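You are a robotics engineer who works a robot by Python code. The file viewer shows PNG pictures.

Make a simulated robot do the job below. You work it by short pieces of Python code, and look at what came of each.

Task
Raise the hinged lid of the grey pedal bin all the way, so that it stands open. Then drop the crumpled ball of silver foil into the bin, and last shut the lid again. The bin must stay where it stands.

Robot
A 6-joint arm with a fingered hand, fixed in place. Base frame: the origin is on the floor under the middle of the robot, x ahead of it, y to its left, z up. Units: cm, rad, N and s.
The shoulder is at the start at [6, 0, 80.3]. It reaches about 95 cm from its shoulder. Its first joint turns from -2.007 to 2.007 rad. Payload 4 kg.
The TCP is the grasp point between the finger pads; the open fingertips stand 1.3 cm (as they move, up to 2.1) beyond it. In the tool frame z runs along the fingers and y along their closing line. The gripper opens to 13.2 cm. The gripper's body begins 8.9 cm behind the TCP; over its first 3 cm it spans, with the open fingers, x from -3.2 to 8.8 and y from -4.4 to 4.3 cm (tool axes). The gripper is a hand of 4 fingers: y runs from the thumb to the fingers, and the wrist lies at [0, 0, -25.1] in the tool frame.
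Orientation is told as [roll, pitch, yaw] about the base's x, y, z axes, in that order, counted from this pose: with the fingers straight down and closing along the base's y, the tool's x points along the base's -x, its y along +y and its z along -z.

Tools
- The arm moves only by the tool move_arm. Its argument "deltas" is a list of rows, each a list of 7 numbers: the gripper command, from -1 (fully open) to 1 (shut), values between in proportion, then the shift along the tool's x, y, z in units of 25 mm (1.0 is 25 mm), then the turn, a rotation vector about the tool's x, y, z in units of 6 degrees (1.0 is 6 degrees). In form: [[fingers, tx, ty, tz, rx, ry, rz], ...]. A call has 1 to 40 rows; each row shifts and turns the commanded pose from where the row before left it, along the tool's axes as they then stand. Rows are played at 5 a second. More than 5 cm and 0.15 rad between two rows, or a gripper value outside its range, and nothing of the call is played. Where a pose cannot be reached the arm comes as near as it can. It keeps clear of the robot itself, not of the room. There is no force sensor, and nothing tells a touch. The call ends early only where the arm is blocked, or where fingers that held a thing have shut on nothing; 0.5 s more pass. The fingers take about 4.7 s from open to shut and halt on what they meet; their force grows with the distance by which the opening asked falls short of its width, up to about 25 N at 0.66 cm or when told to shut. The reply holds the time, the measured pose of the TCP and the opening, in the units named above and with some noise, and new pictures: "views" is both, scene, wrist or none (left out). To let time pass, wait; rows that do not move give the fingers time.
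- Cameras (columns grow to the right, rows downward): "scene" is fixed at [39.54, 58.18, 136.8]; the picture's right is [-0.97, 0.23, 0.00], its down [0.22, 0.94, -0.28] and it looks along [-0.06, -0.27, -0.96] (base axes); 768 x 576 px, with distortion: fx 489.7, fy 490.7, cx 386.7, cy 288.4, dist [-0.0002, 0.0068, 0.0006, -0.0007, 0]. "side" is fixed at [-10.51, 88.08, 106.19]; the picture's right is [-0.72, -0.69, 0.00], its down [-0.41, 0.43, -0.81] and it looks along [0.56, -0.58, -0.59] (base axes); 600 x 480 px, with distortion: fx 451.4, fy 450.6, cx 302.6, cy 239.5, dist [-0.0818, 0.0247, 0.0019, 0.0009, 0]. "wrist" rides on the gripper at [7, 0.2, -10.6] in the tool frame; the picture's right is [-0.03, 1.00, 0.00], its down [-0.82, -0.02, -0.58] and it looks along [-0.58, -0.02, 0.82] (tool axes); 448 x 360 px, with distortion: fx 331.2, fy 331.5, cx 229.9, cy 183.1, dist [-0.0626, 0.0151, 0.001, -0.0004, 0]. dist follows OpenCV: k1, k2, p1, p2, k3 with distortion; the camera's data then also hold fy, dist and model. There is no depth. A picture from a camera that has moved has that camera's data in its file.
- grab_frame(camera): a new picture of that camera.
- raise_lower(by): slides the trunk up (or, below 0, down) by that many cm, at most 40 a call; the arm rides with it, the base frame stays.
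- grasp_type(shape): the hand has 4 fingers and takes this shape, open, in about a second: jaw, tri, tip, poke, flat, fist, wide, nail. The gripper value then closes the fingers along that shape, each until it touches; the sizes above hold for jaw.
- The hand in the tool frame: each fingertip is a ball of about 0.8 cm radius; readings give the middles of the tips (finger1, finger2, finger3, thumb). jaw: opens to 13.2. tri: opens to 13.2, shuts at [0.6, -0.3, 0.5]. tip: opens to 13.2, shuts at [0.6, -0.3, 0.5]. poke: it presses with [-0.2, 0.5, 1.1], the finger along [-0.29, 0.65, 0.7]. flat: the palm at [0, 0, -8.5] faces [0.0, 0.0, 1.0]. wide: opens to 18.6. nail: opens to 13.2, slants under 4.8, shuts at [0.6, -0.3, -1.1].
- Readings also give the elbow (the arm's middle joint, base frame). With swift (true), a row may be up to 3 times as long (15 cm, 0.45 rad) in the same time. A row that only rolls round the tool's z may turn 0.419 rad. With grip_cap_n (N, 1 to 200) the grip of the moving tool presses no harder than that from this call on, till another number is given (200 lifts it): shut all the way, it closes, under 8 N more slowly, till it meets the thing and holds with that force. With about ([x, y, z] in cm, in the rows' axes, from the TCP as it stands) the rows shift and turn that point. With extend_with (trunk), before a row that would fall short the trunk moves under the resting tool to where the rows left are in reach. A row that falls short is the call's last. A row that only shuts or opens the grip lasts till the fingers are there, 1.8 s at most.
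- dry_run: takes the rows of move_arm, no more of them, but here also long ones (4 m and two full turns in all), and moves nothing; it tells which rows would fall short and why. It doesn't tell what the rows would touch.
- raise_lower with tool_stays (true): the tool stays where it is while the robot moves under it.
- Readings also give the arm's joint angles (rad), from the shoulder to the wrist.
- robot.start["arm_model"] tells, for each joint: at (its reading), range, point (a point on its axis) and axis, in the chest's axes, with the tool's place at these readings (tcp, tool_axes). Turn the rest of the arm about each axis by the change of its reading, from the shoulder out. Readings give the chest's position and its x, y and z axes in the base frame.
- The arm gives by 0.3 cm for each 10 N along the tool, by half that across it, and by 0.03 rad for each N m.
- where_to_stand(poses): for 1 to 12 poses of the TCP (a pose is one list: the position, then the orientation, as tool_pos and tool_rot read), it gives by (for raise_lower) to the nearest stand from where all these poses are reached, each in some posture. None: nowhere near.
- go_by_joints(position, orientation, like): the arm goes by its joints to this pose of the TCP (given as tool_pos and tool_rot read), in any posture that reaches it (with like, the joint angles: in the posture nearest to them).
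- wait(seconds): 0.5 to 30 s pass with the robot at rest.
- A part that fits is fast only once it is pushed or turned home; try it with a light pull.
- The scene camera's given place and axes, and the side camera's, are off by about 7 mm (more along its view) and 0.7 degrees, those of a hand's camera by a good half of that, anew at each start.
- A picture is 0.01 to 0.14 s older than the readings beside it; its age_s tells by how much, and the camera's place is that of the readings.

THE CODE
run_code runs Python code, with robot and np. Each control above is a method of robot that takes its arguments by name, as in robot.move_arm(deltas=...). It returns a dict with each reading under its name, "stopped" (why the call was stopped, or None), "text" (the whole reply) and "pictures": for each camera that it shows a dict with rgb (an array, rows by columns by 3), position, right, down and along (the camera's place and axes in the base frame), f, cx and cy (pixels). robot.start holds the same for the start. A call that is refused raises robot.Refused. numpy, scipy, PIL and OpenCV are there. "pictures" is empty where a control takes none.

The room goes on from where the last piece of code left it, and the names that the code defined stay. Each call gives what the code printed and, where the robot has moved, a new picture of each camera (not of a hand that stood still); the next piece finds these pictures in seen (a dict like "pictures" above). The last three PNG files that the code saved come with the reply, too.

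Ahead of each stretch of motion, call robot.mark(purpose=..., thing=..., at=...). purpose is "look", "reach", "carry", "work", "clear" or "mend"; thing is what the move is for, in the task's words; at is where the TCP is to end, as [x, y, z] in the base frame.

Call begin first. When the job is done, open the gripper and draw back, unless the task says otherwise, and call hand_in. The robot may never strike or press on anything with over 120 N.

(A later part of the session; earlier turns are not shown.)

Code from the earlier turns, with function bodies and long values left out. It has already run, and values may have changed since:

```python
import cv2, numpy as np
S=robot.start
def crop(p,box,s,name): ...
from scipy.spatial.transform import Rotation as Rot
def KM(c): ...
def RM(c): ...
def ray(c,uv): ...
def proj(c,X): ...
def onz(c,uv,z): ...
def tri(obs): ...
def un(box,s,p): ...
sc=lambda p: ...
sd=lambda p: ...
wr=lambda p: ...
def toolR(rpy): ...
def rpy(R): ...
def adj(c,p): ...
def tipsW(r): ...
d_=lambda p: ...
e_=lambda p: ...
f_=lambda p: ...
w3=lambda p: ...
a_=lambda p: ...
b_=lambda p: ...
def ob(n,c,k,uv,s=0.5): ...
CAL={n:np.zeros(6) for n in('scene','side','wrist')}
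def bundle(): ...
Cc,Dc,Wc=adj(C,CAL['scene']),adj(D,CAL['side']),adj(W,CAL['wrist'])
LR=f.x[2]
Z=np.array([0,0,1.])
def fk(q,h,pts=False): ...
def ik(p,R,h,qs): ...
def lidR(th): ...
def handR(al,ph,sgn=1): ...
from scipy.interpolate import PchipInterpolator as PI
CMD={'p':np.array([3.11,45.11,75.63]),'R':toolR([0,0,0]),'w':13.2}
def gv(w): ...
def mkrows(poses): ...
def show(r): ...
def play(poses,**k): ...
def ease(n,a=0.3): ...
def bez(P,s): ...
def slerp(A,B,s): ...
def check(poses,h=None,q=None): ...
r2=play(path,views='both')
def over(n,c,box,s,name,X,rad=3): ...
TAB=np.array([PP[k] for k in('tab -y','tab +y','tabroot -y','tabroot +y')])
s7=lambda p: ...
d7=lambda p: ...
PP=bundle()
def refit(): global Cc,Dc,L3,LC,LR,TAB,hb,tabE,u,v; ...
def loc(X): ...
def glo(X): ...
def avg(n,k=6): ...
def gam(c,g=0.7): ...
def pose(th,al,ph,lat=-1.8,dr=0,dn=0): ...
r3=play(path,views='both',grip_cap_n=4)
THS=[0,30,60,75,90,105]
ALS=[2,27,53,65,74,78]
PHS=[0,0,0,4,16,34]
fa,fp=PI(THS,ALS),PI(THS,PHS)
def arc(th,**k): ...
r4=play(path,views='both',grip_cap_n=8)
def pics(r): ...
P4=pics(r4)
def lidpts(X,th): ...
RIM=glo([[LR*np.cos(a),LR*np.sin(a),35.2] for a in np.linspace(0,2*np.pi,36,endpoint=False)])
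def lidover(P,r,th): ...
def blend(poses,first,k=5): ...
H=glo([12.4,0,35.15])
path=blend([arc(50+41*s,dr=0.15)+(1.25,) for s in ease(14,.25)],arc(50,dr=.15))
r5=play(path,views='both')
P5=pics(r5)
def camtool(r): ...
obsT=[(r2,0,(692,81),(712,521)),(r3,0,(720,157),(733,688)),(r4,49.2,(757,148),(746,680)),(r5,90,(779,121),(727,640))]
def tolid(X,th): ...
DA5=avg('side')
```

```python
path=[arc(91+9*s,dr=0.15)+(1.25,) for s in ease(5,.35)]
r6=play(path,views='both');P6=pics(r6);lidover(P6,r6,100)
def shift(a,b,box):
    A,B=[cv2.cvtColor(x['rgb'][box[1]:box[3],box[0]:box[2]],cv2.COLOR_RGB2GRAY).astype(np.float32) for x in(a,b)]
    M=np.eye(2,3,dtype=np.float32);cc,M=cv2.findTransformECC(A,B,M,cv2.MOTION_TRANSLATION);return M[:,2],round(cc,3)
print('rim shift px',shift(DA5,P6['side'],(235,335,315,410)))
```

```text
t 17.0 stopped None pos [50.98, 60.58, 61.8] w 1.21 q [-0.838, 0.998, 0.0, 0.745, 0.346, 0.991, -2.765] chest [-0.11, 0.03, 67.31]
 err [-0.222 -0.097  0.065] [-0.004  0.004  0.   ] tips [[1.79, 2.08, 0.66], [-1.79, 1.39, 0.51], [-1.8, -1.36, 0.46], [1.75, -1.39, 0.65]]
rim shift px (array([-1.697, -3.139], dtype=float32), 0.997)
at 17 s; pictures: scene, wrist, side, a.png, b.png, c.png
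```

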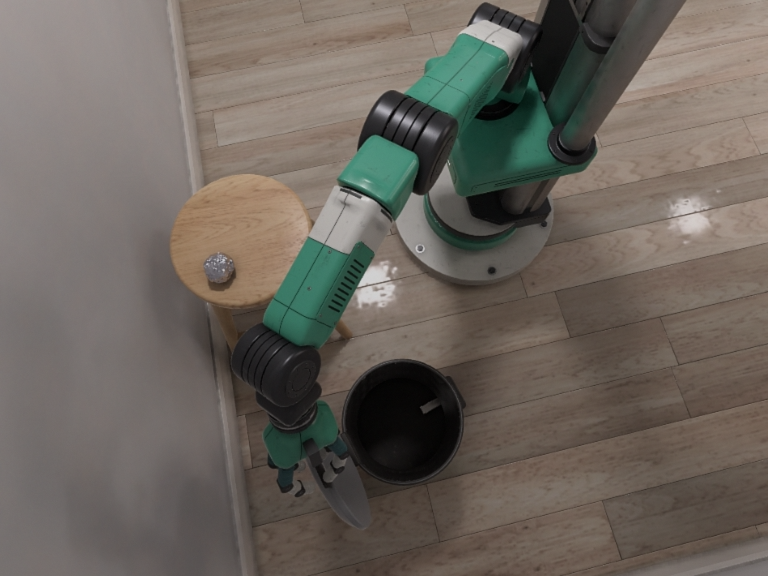

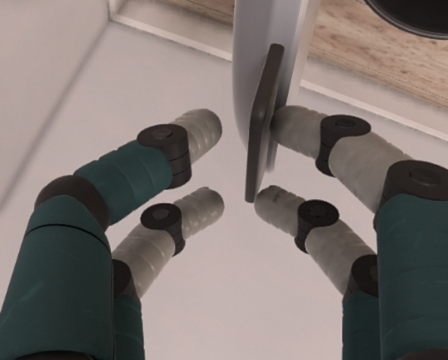

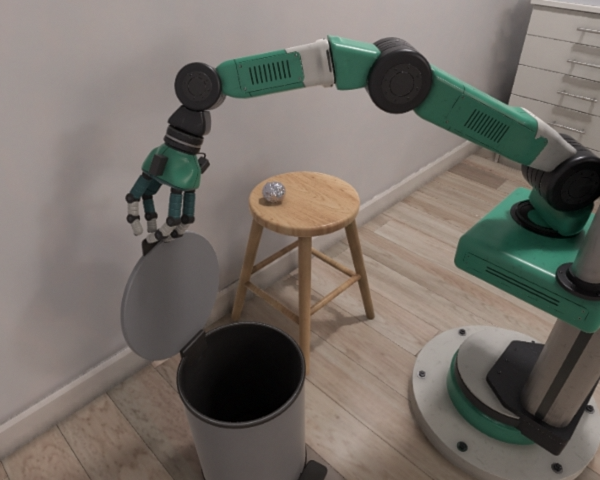

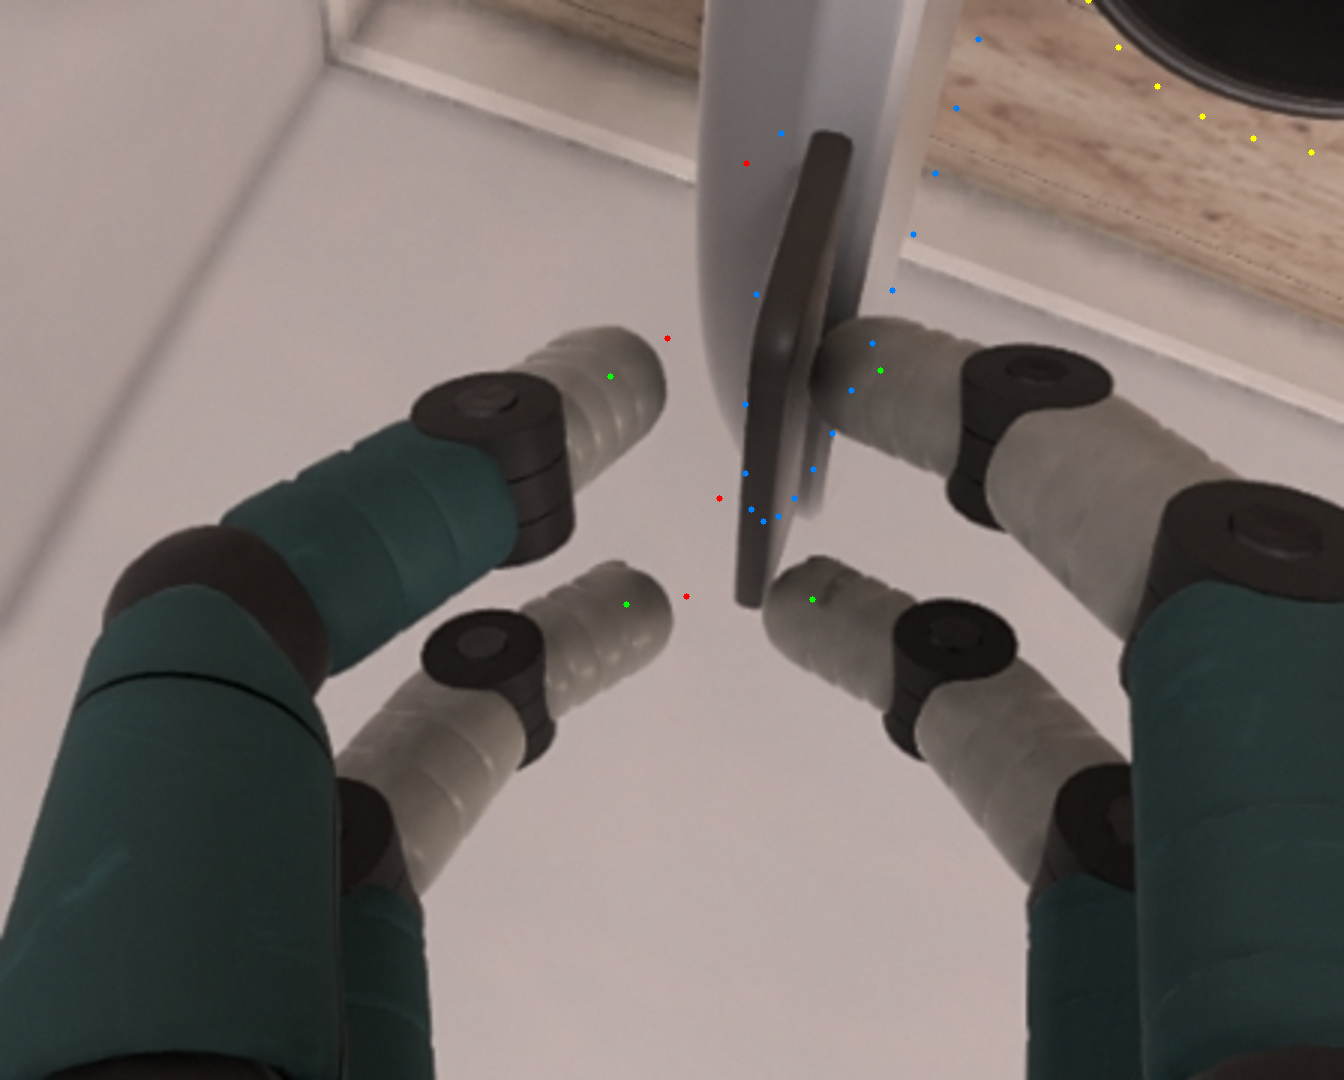

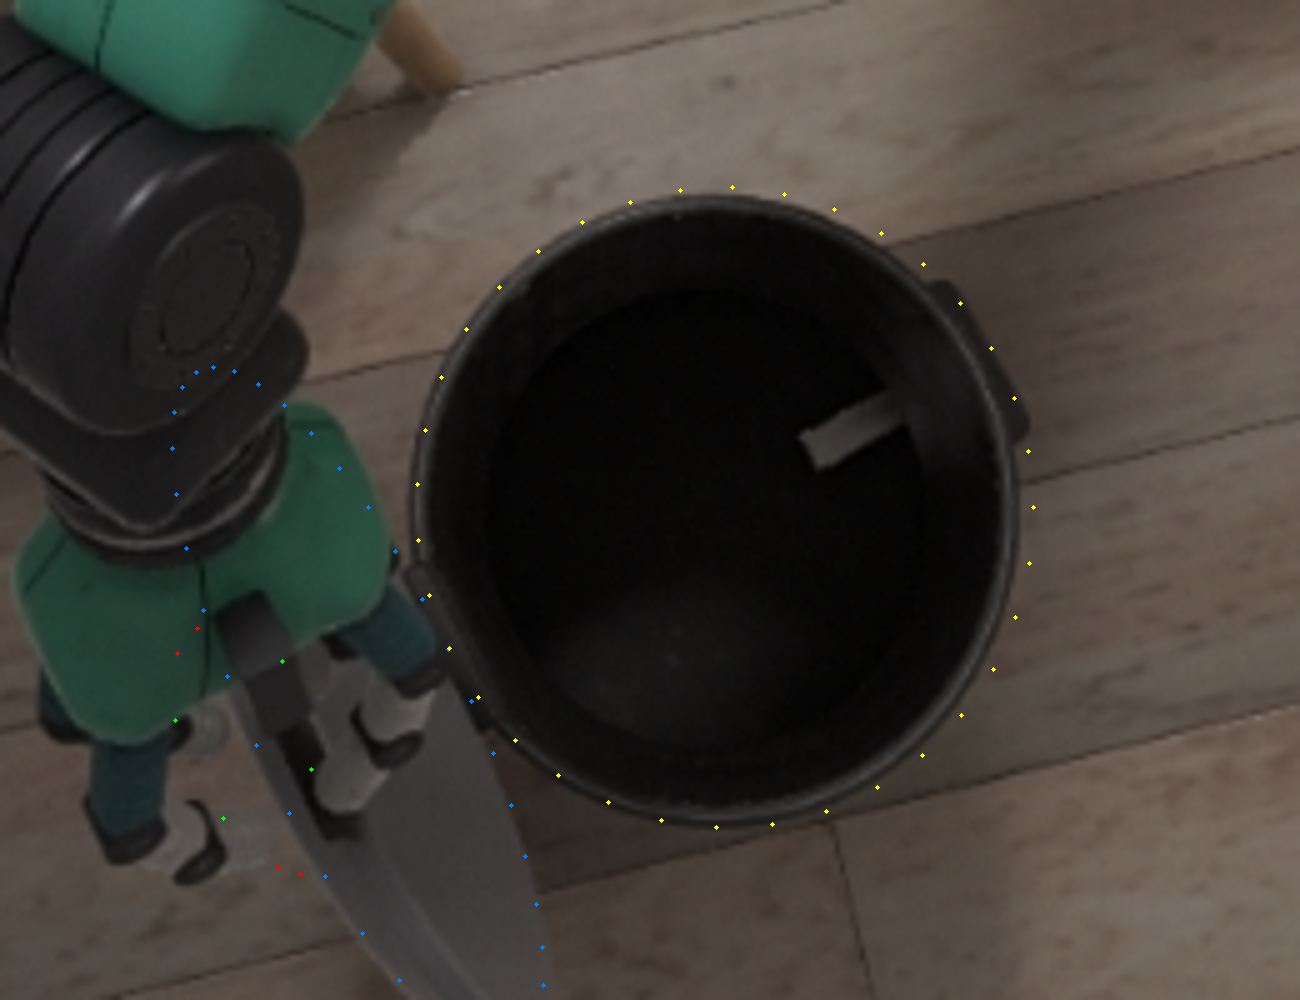

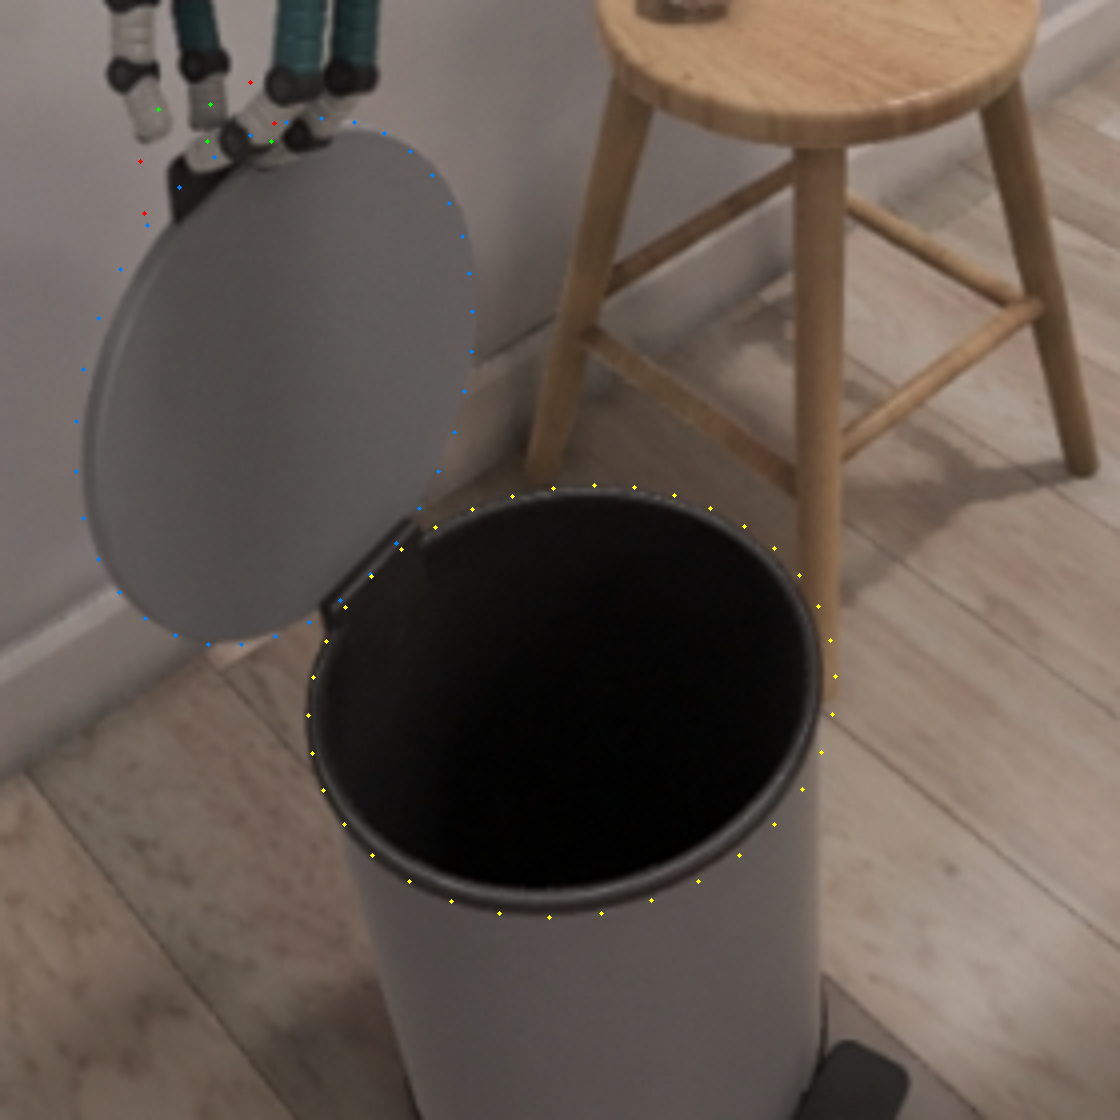

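```python
pa,Ra=pose(96,float(fa(100)),float(fp(100)),dr=-0.1)
robot.mark(purpose="clear",thing="hinged lid of the grey pedal bin",at=[float(x) for x in pa])
p0=CMD['p']
path=[(p0+(pa-p0)*s,Ra,w) for s,w in zip([.15,.35,.55,.75,.9,1],[1.6,2.0,2.4,2.9,3.45,4.0])]
r7=play(path,views='both');P7=pics(r7);lidover(P7,r7,95)
print('rim shift px',shift(DA5,P7['side'],(235,335,315,410)),shift(P5['scene'],P7['scene'],(400,362,468,480)))
```

```text
t 18.7 stopped None pos [49.52, 60.14, 62.23] w 4.02 q [-0.852, 0.929, 0.0, 0.887, 0.356, 0.913, -2.78] chest [-0.09, 0.05, 67.31]
 err [ 0.005 -0.058 -0.029] [-0.001 -0.002 -0.002] tips [[1.83, 2.8, 0.52], [-1.79, 2.77, 0.48], [-1.81, -2.8, 0.59], [1.84, -2.77, 0.58]]
rim shift px (array([ 0.153, -0.717], dtype=float32), 0.997) (array([-0.928, -0.776], dtype=float32), 0.985)
at 19 s; pictures: scene, wrist, side, a.png, b.png, c.png
```

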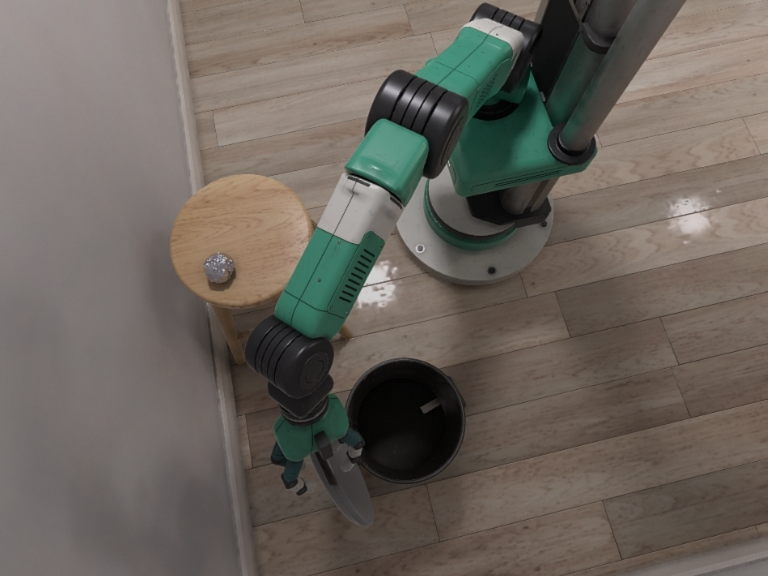

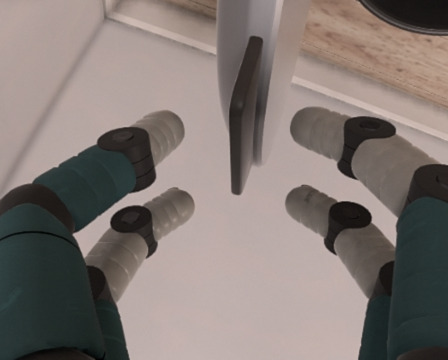

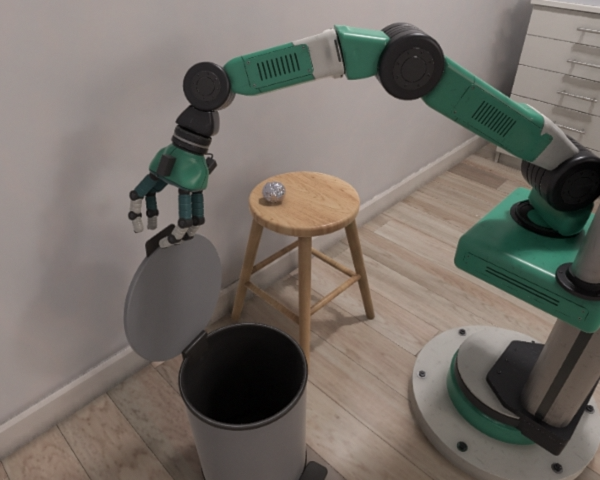

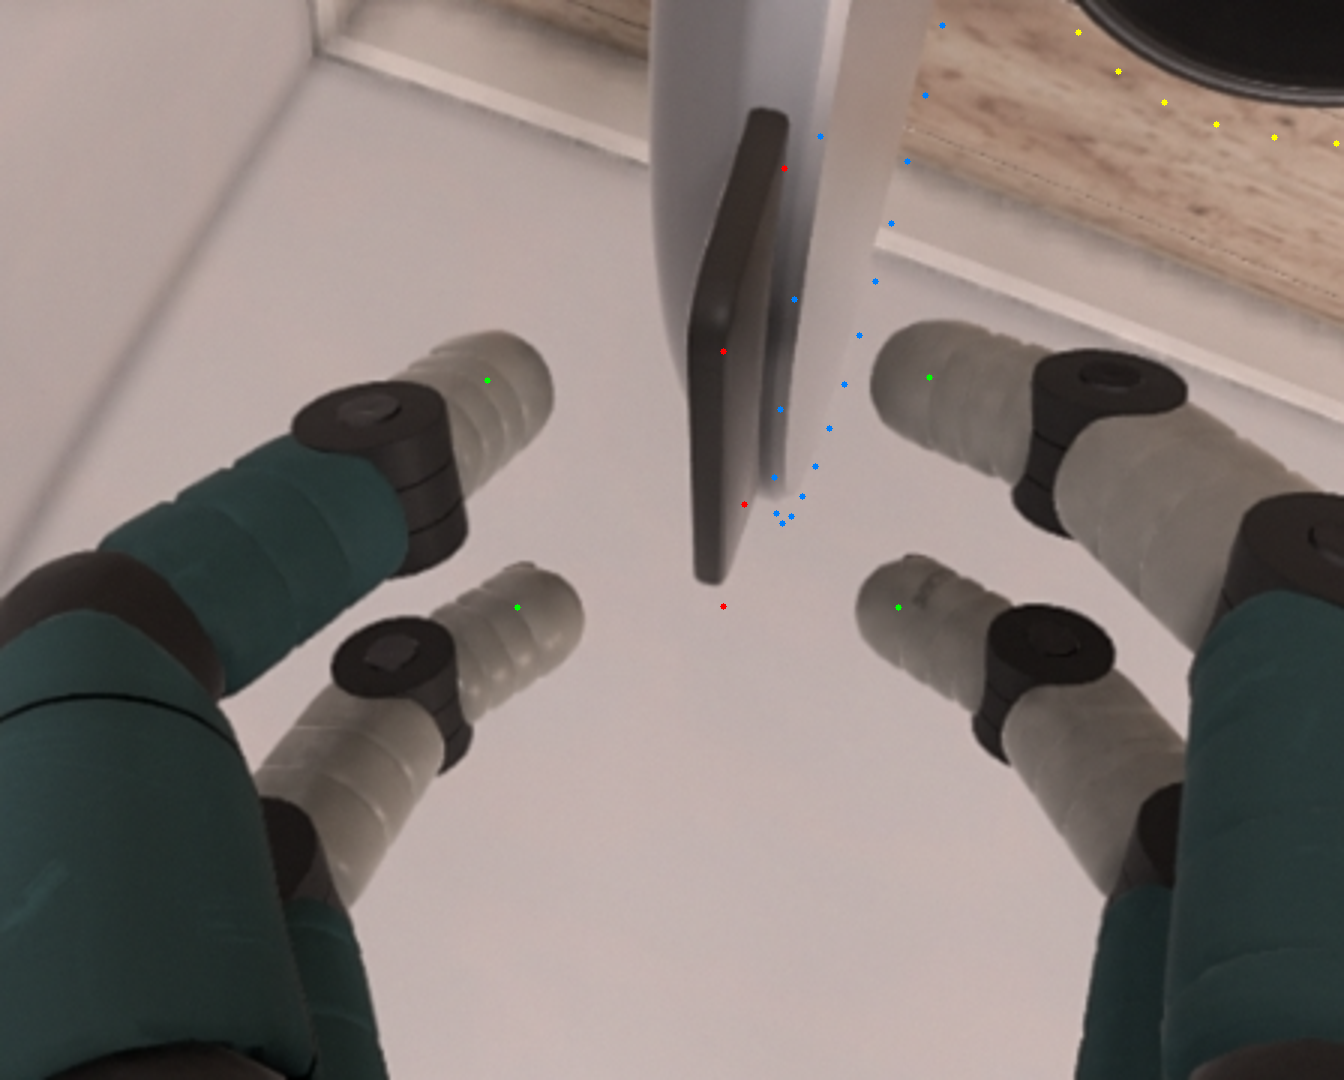

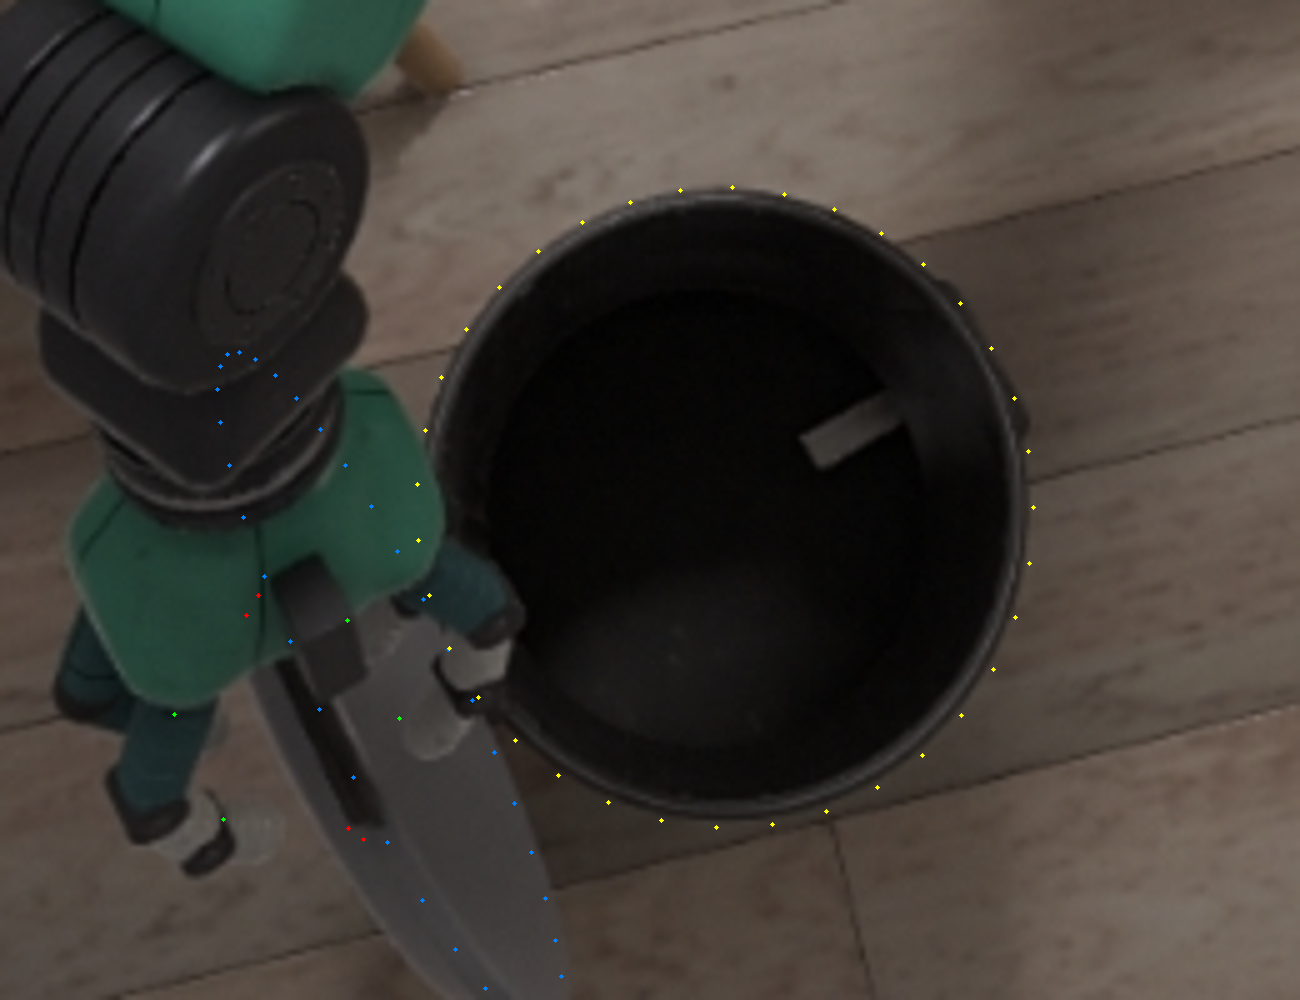

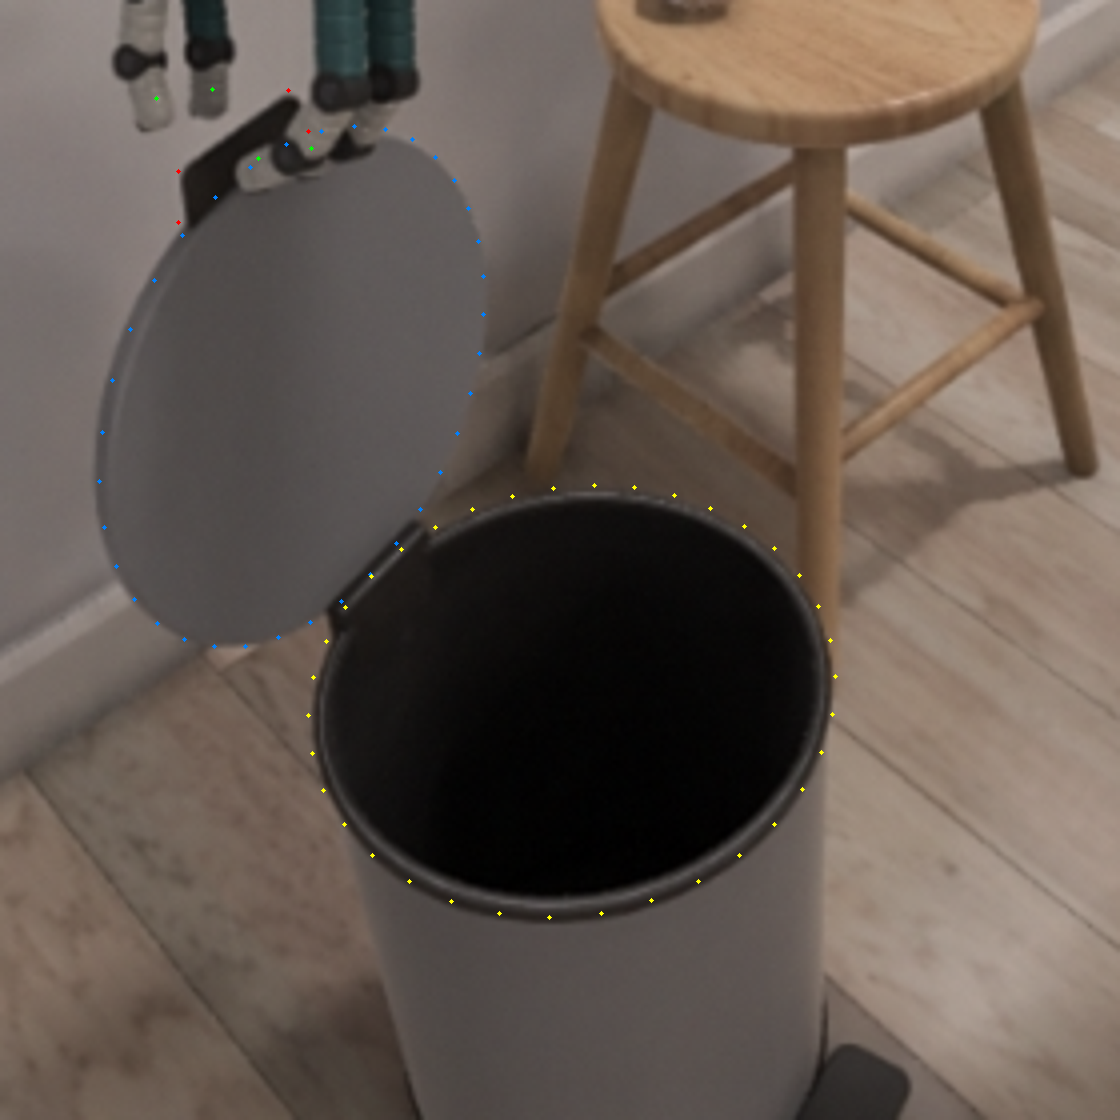

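```python
def downR(xaz,lean,laz):
    a,l,b=np.radians([xaz,lean,laz]);z=np.array([np.sin(l)*np.cos(b),np.sin(l)*np.sin(b),-np.cos(l)])
    x=np.array([np.cos(a),np.sin(a),0]);x-=z*(x@z);x/=np.linalg.norm(x);return np.array([x,np.cross(z,x),z]).T
B=PP['ball'].copy();Rb=downR(258,10,20)
pb=B-Rb[:,2]*6.5
p0,Ra=CMD['p'],CMD['R']
path=[(bez([p0,p0-Ra[:,2]*11,pb+np.array([-1,9,11]),pb],s),slerp(Ra,Rb,s),min(8.5,4+.35*(i+1))) for i,s in enumerate(ease(18,.3))]
check(path);print(robot.dry_run(deltas=mkrows(path))['text'])
```

```text
[49.501 60.075 62.465] uv [15.142 -0.544] 4.3 [-0.851  0.926  0.     0.883  0.353  0.918 -2.775] 0.0
[49.488 59.67  63.054] uv [15.018 -0.93 ] 4.7 [-0.85   0.913  0.     0.887  0.338  0.929 -2.753] 0.0
[49.55  58.879 63.93 ] uv [14.862 -1.708] 5.0 [-0.847  0.892  0.     0.897  0.316  0.945 -2.722] 0.0
[49.802 57.545 64.943] uv [14.74 -3.06] 5.4 [-0.838  0.862  0.     0.917  0.29   0.964 -2.688] 0.0
[50.377 55.483 65.893] uv [14.731 -5.2  ] 5.8 [-0.82   0.825  0.     0.952  0.262  0.981 -2.656] 0.0
[51.382 52.572 66.539] uv [14.903 -8.275] 6.1 [-0.788  0.783  0.     1.004  0.235  0.992 -2.634] 0.0
[52.655 49.283 66.684] uv [ 15.229 -11.787] 6.4 [-0.747  0.747  0.     1.062  0.213  0.994 -2.625] 0.0
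[54.118 45.72  66.366] uv [ 15.663 -15.614] 6.8 [-0.699  0.718  0.     1.121  0.193  0.989 -2.626] 0.0
[55.692 41.986 65.623] uv [ 16.157 -19.636] 7.2 [-0.646  0.698  0.     1.176  0.175  0.977 -2.633] 0.0
[57.298 38.185 64.494] uv [ 16.664 -23.731] 7.5 [-0.59   0.687  0.     1.227  0.155  0.96  -2.642] 0.0
[58.857 34.421 63.017] uv [ 17.137 -27.778] 7.8 [-0.534  0.687  0.     1.271  0.134  0.937 -2.65 ] 0.0
[60.292 30.797 61.231] uv [ 17.527 -31.656] 8.2 [-0.481  0.696  0.     1.308  0.11   0.909 -2.653] 0.0
[61.522 27.418 59.175] uv [ 17.788 -35.242] 8.5 [-0.433  0.713  0.     1.341  0.082  0.877 -2.647] 0.0
[62.335 24.864 57.282] uv [ 17.872 -37.921] 8.5 [-0.399  0.732  0.     1.367  0.055  0.846 -2.634] 0.0
[62.803 23.083 55.713] uv [ 17.836 -39.762] 8.5 [-0.376  0.749  0.     1.386  0.032  0.819 -2.617] 0.0
[63.035 21.939 54.547] uv [ 17.747 -40.927] 8.5 [-0.363  0.762  0.     1.401  0.014  0.798 -2.6  ] 0.0
[63.13  21.308 53.83 ] uv [ 17.666 -41.559] 8.5 [-0.356  0.771  0.     1.409  0.003  0.786 -2.588] 0.0
[63.154 21.107 53.589] uv [ 17.635 -41.759] 8.5 [-0.354  0.773  0.     1.412 -0.001  0.781 -2.584] 0.0
every row is in reach
fingertips at the last pose, as now bent (base frame): [[60.2, 19.9, 52.6], [60.9, 23.4, 52.9], [66.3, 22.3, 53.7], [65.6, 18.8, 53.4]]
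at 19 s; pictures: scene, wrist, side
```

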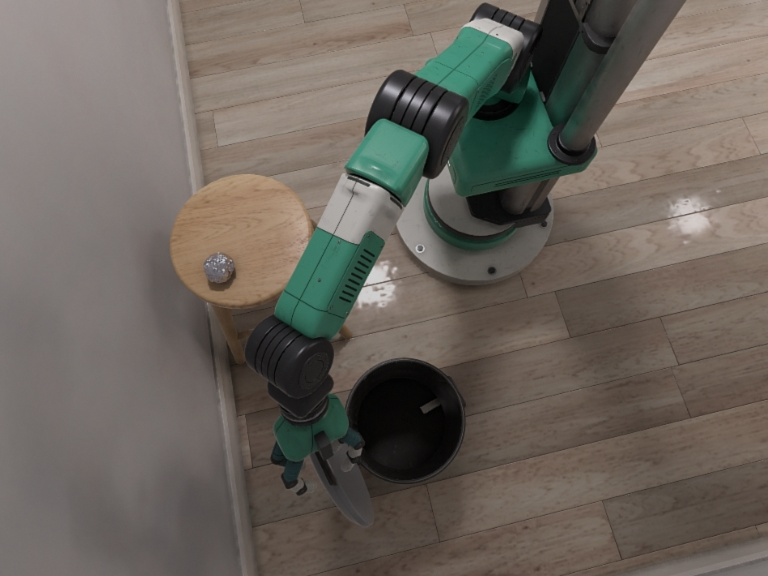

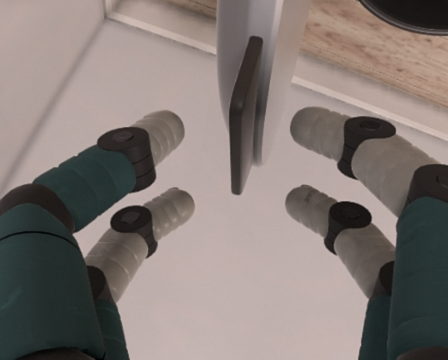

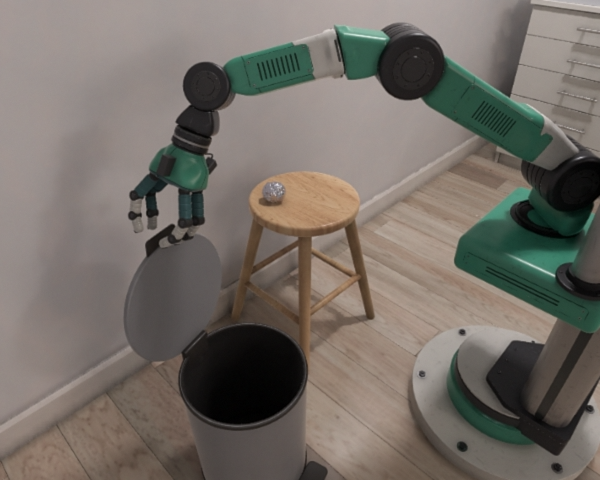

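```python
robot.mark(purpose="reach",thing="crumpled ball of silver foil",at=[float(x) for x in B])
r8=play(path,views='both');P8=pics(r8)
over('wrist',P8['wrist'],(0,0,448,360),3,'a.png',[[B],tipsW(r8)])
over('side',P8['side'],(225,130,345,230),10,'b.png',[[B],tipsW(r8)])
over('scene',P8['scene'],(160,210,280,310),10,'c.png',[[B],tipsW(r8)])
```

```text
t 22.6 stopped None pos [63.12, 20.96, 53.65] w 8.42 q [-0.353, 0.77, 0.0, 1.417, 0.002, 0.78, -2.592] chest [-0.08, 0.05, 67.31]
 err [-0.034 -0.147  0.061] [ 0.001 -0.001  0.005] tips [[1.76, 4.98, 0.42], [-1.8, 4.95, 0.49], [-1.77, -4.97, 0.48], [1.79, -5.0, 0.47]]
at 23 s; pictures: scene, wrist, side, a.png, b.png, c.png
```

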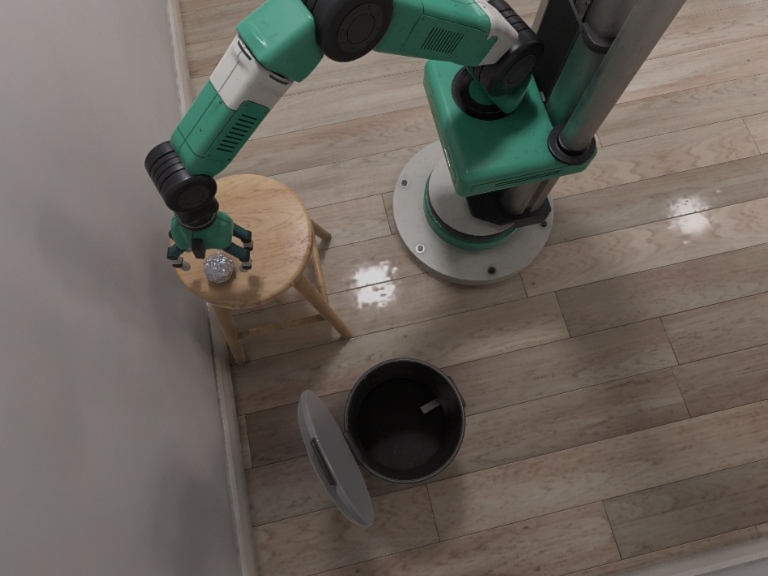

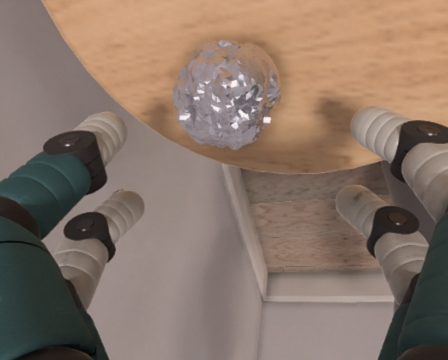

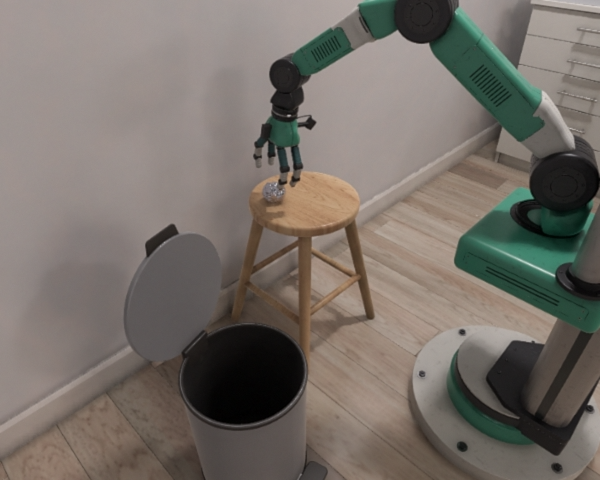

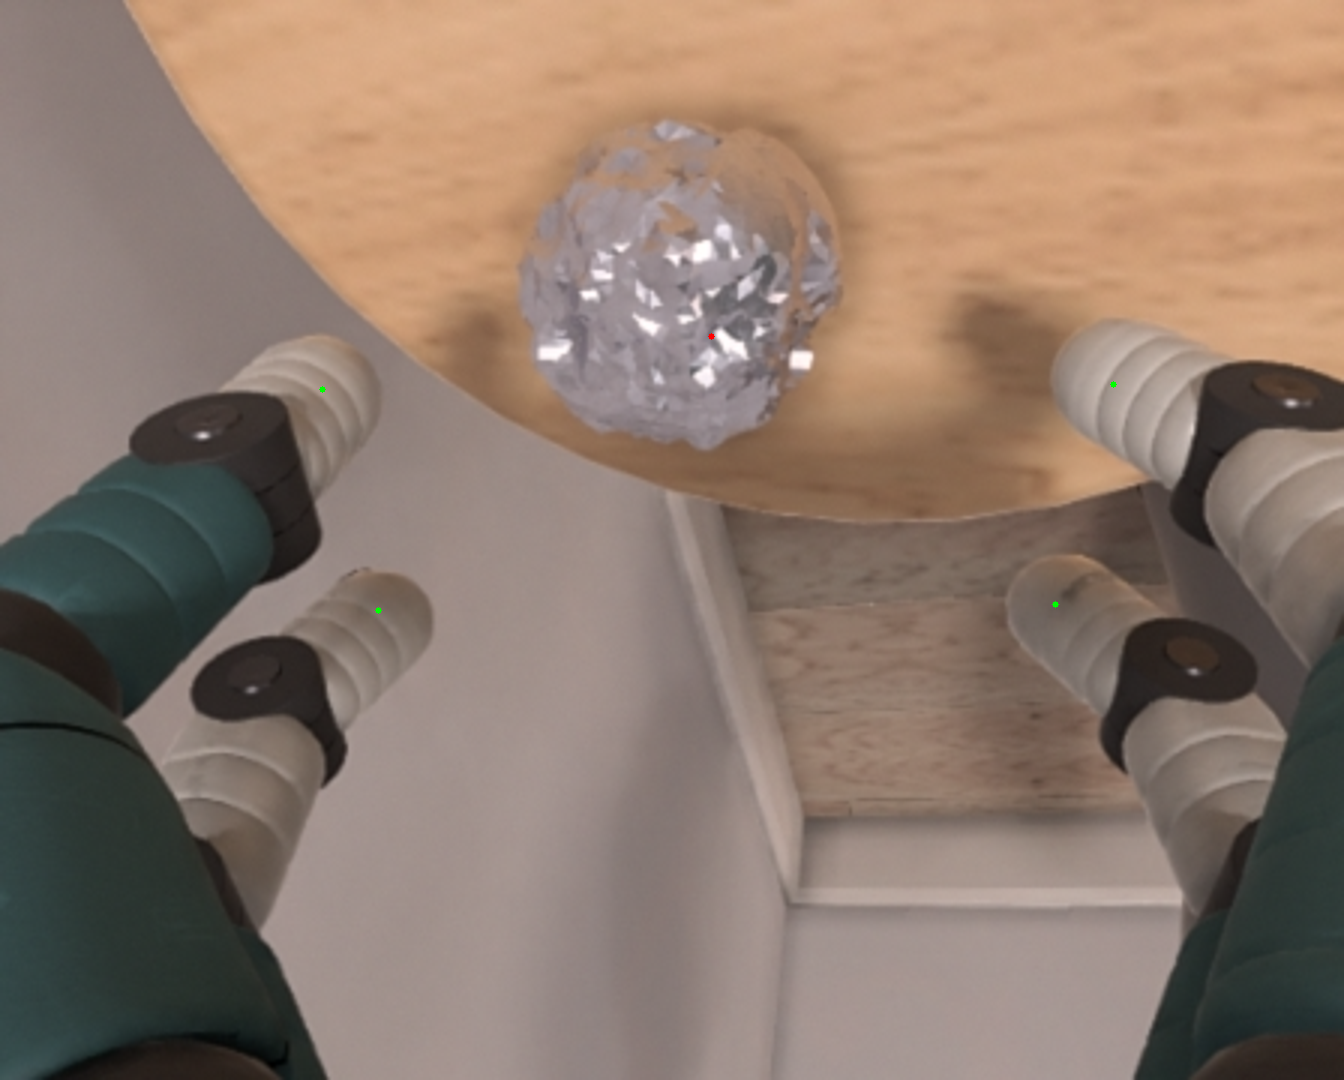

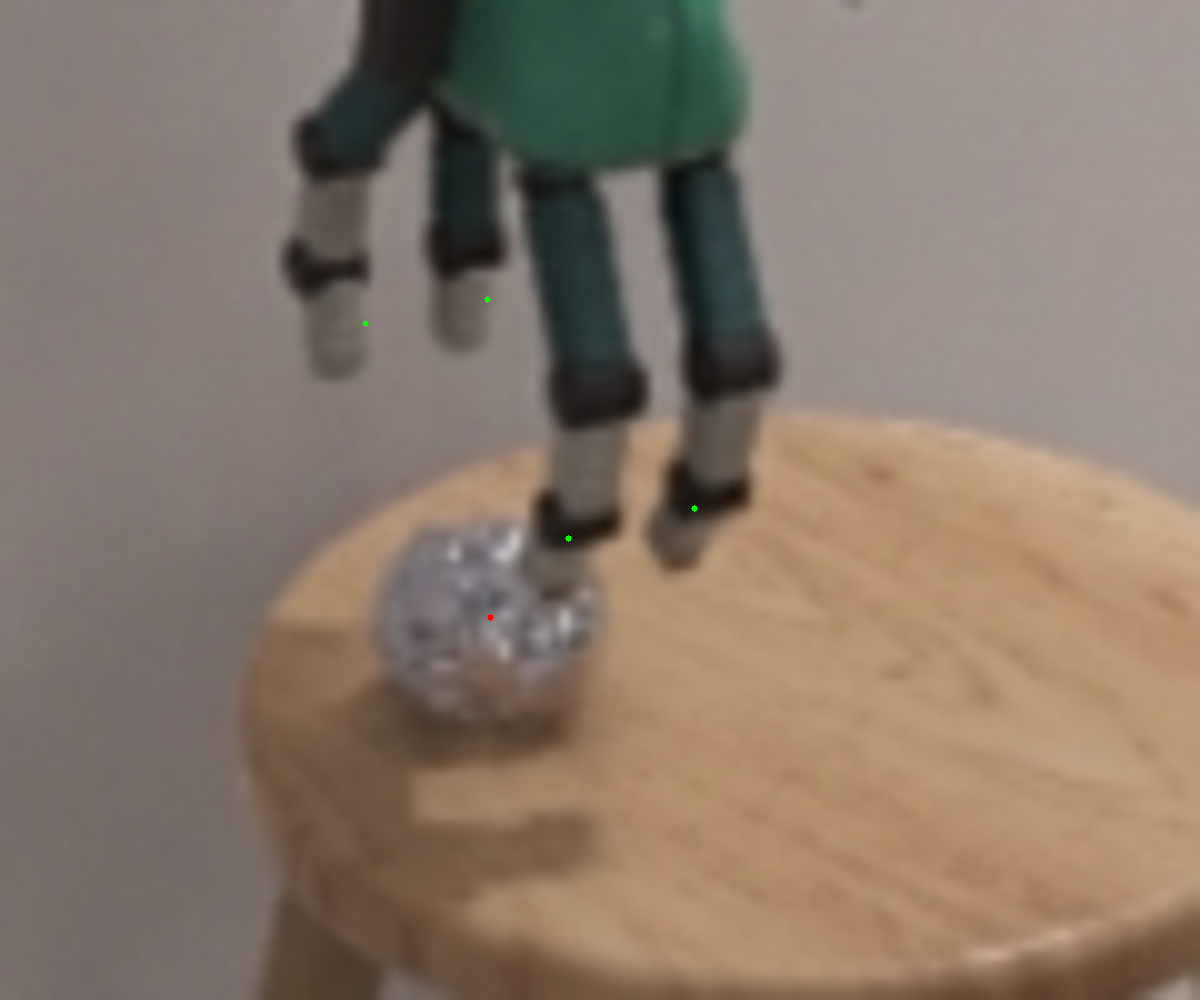

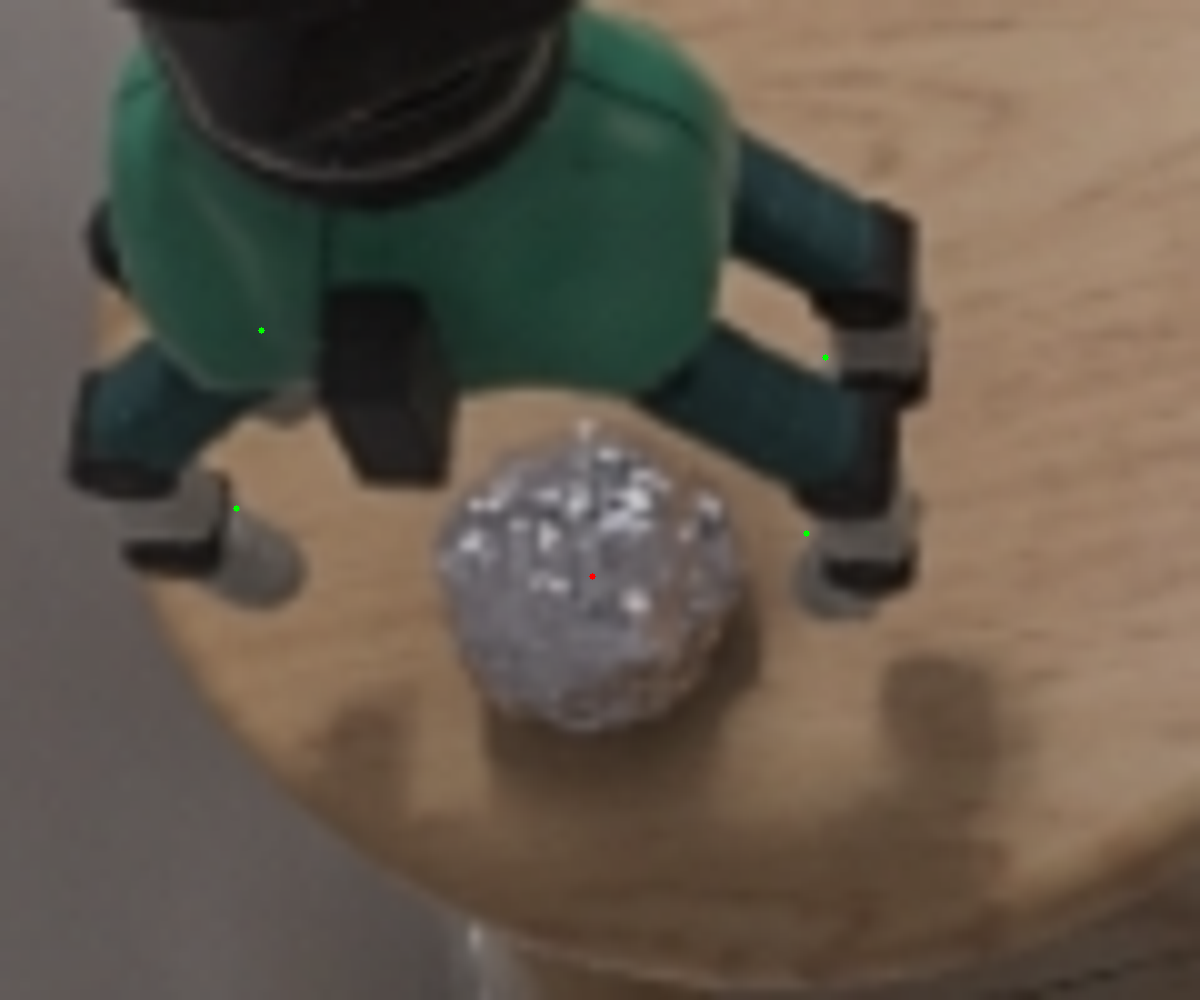

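```python
W8=adj(P8['wrist'],CAL['wrist'])
B2,e=tri([(Dc,np.array(un((225,130),10,(490,620)))-[-2.2,2.8]),(Cc,np.array(un((160,210),10,(590,578)))-[3.0,5.2]),(W8,w3((680,280))),(W8,w3((680,280)))])
R8=toolR(r8['tool_rot']);print(B2,e,'in tool',R8.T@(B2-r8['tool_pos']))
a,b=ray(W8,w3((520,283)))[1],ray(W8,w3((842,283)))[1];print('diam',2*np.linalg.norm(B2-W8['position'])*np.sin(np.arccos(a@b)/2))
a,b=ray(Cc,un((160,210),10,(438,578)))[1],ray(Cc,un((160,210),10,(742,578)))[1];print('diam',2*np.linalg.norm(B2-Cc['position'])*np.sin(np.arccos(a@b)/2))
```

```text
[64.609 20.329 47.235] [0.069 0.088 0.072 0.072] in tool [ 0.925 -0.614  6.522]
diam 5.759374958779557
diam 5.592979830388418
at 23 s; pictures: none, as the robot has not moved
```

```python
robot.mark(purpose="reach",thing="crumpled ball of silver foil",at=[float(x) for x in B2])
p0=CMD['p'];pgb=B2-Rb[:,2]*0.1+np.array([0,0.08,0])
path=[(bez([p0,pgb-Rb[:,2]*3.5,pgb],s),Rb,w) for s,w in zip(ease(6,.35),[8.5,8.5,8.5,8.1,7.6,7.1])]+[(pgb,Rb,0)]
r9=play(path,views='both',grip_cap_n=5);P9=pics(r9)
over('wrist',P9['wrist'],(0,0,448,360),2,'a.png',[[B2],tipsW(r9)])
crop(P9['side'],(225,130,345,230),8,'b.png')
```

```text
t 25.9 stopped None pos [64.55, 20.43, 47.51] w 3.79 q [-0.332, 0.885, 0.0, 1.405, 0.007, 0.679, -2.618] chest [-0.08, 0.05, 67.3]
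 err [-0.043  0.027  0.177] [ 0.001 -0.001  0.005] tips [[1.85, 2.81, 0.47], [-1.82, 2.58, 0.47], [-1.85, -2.91, 0.54], [1.91, -2.64, 0.43]]
at 26 s; pictures: scene, wrist, side, a.png, b.png
```

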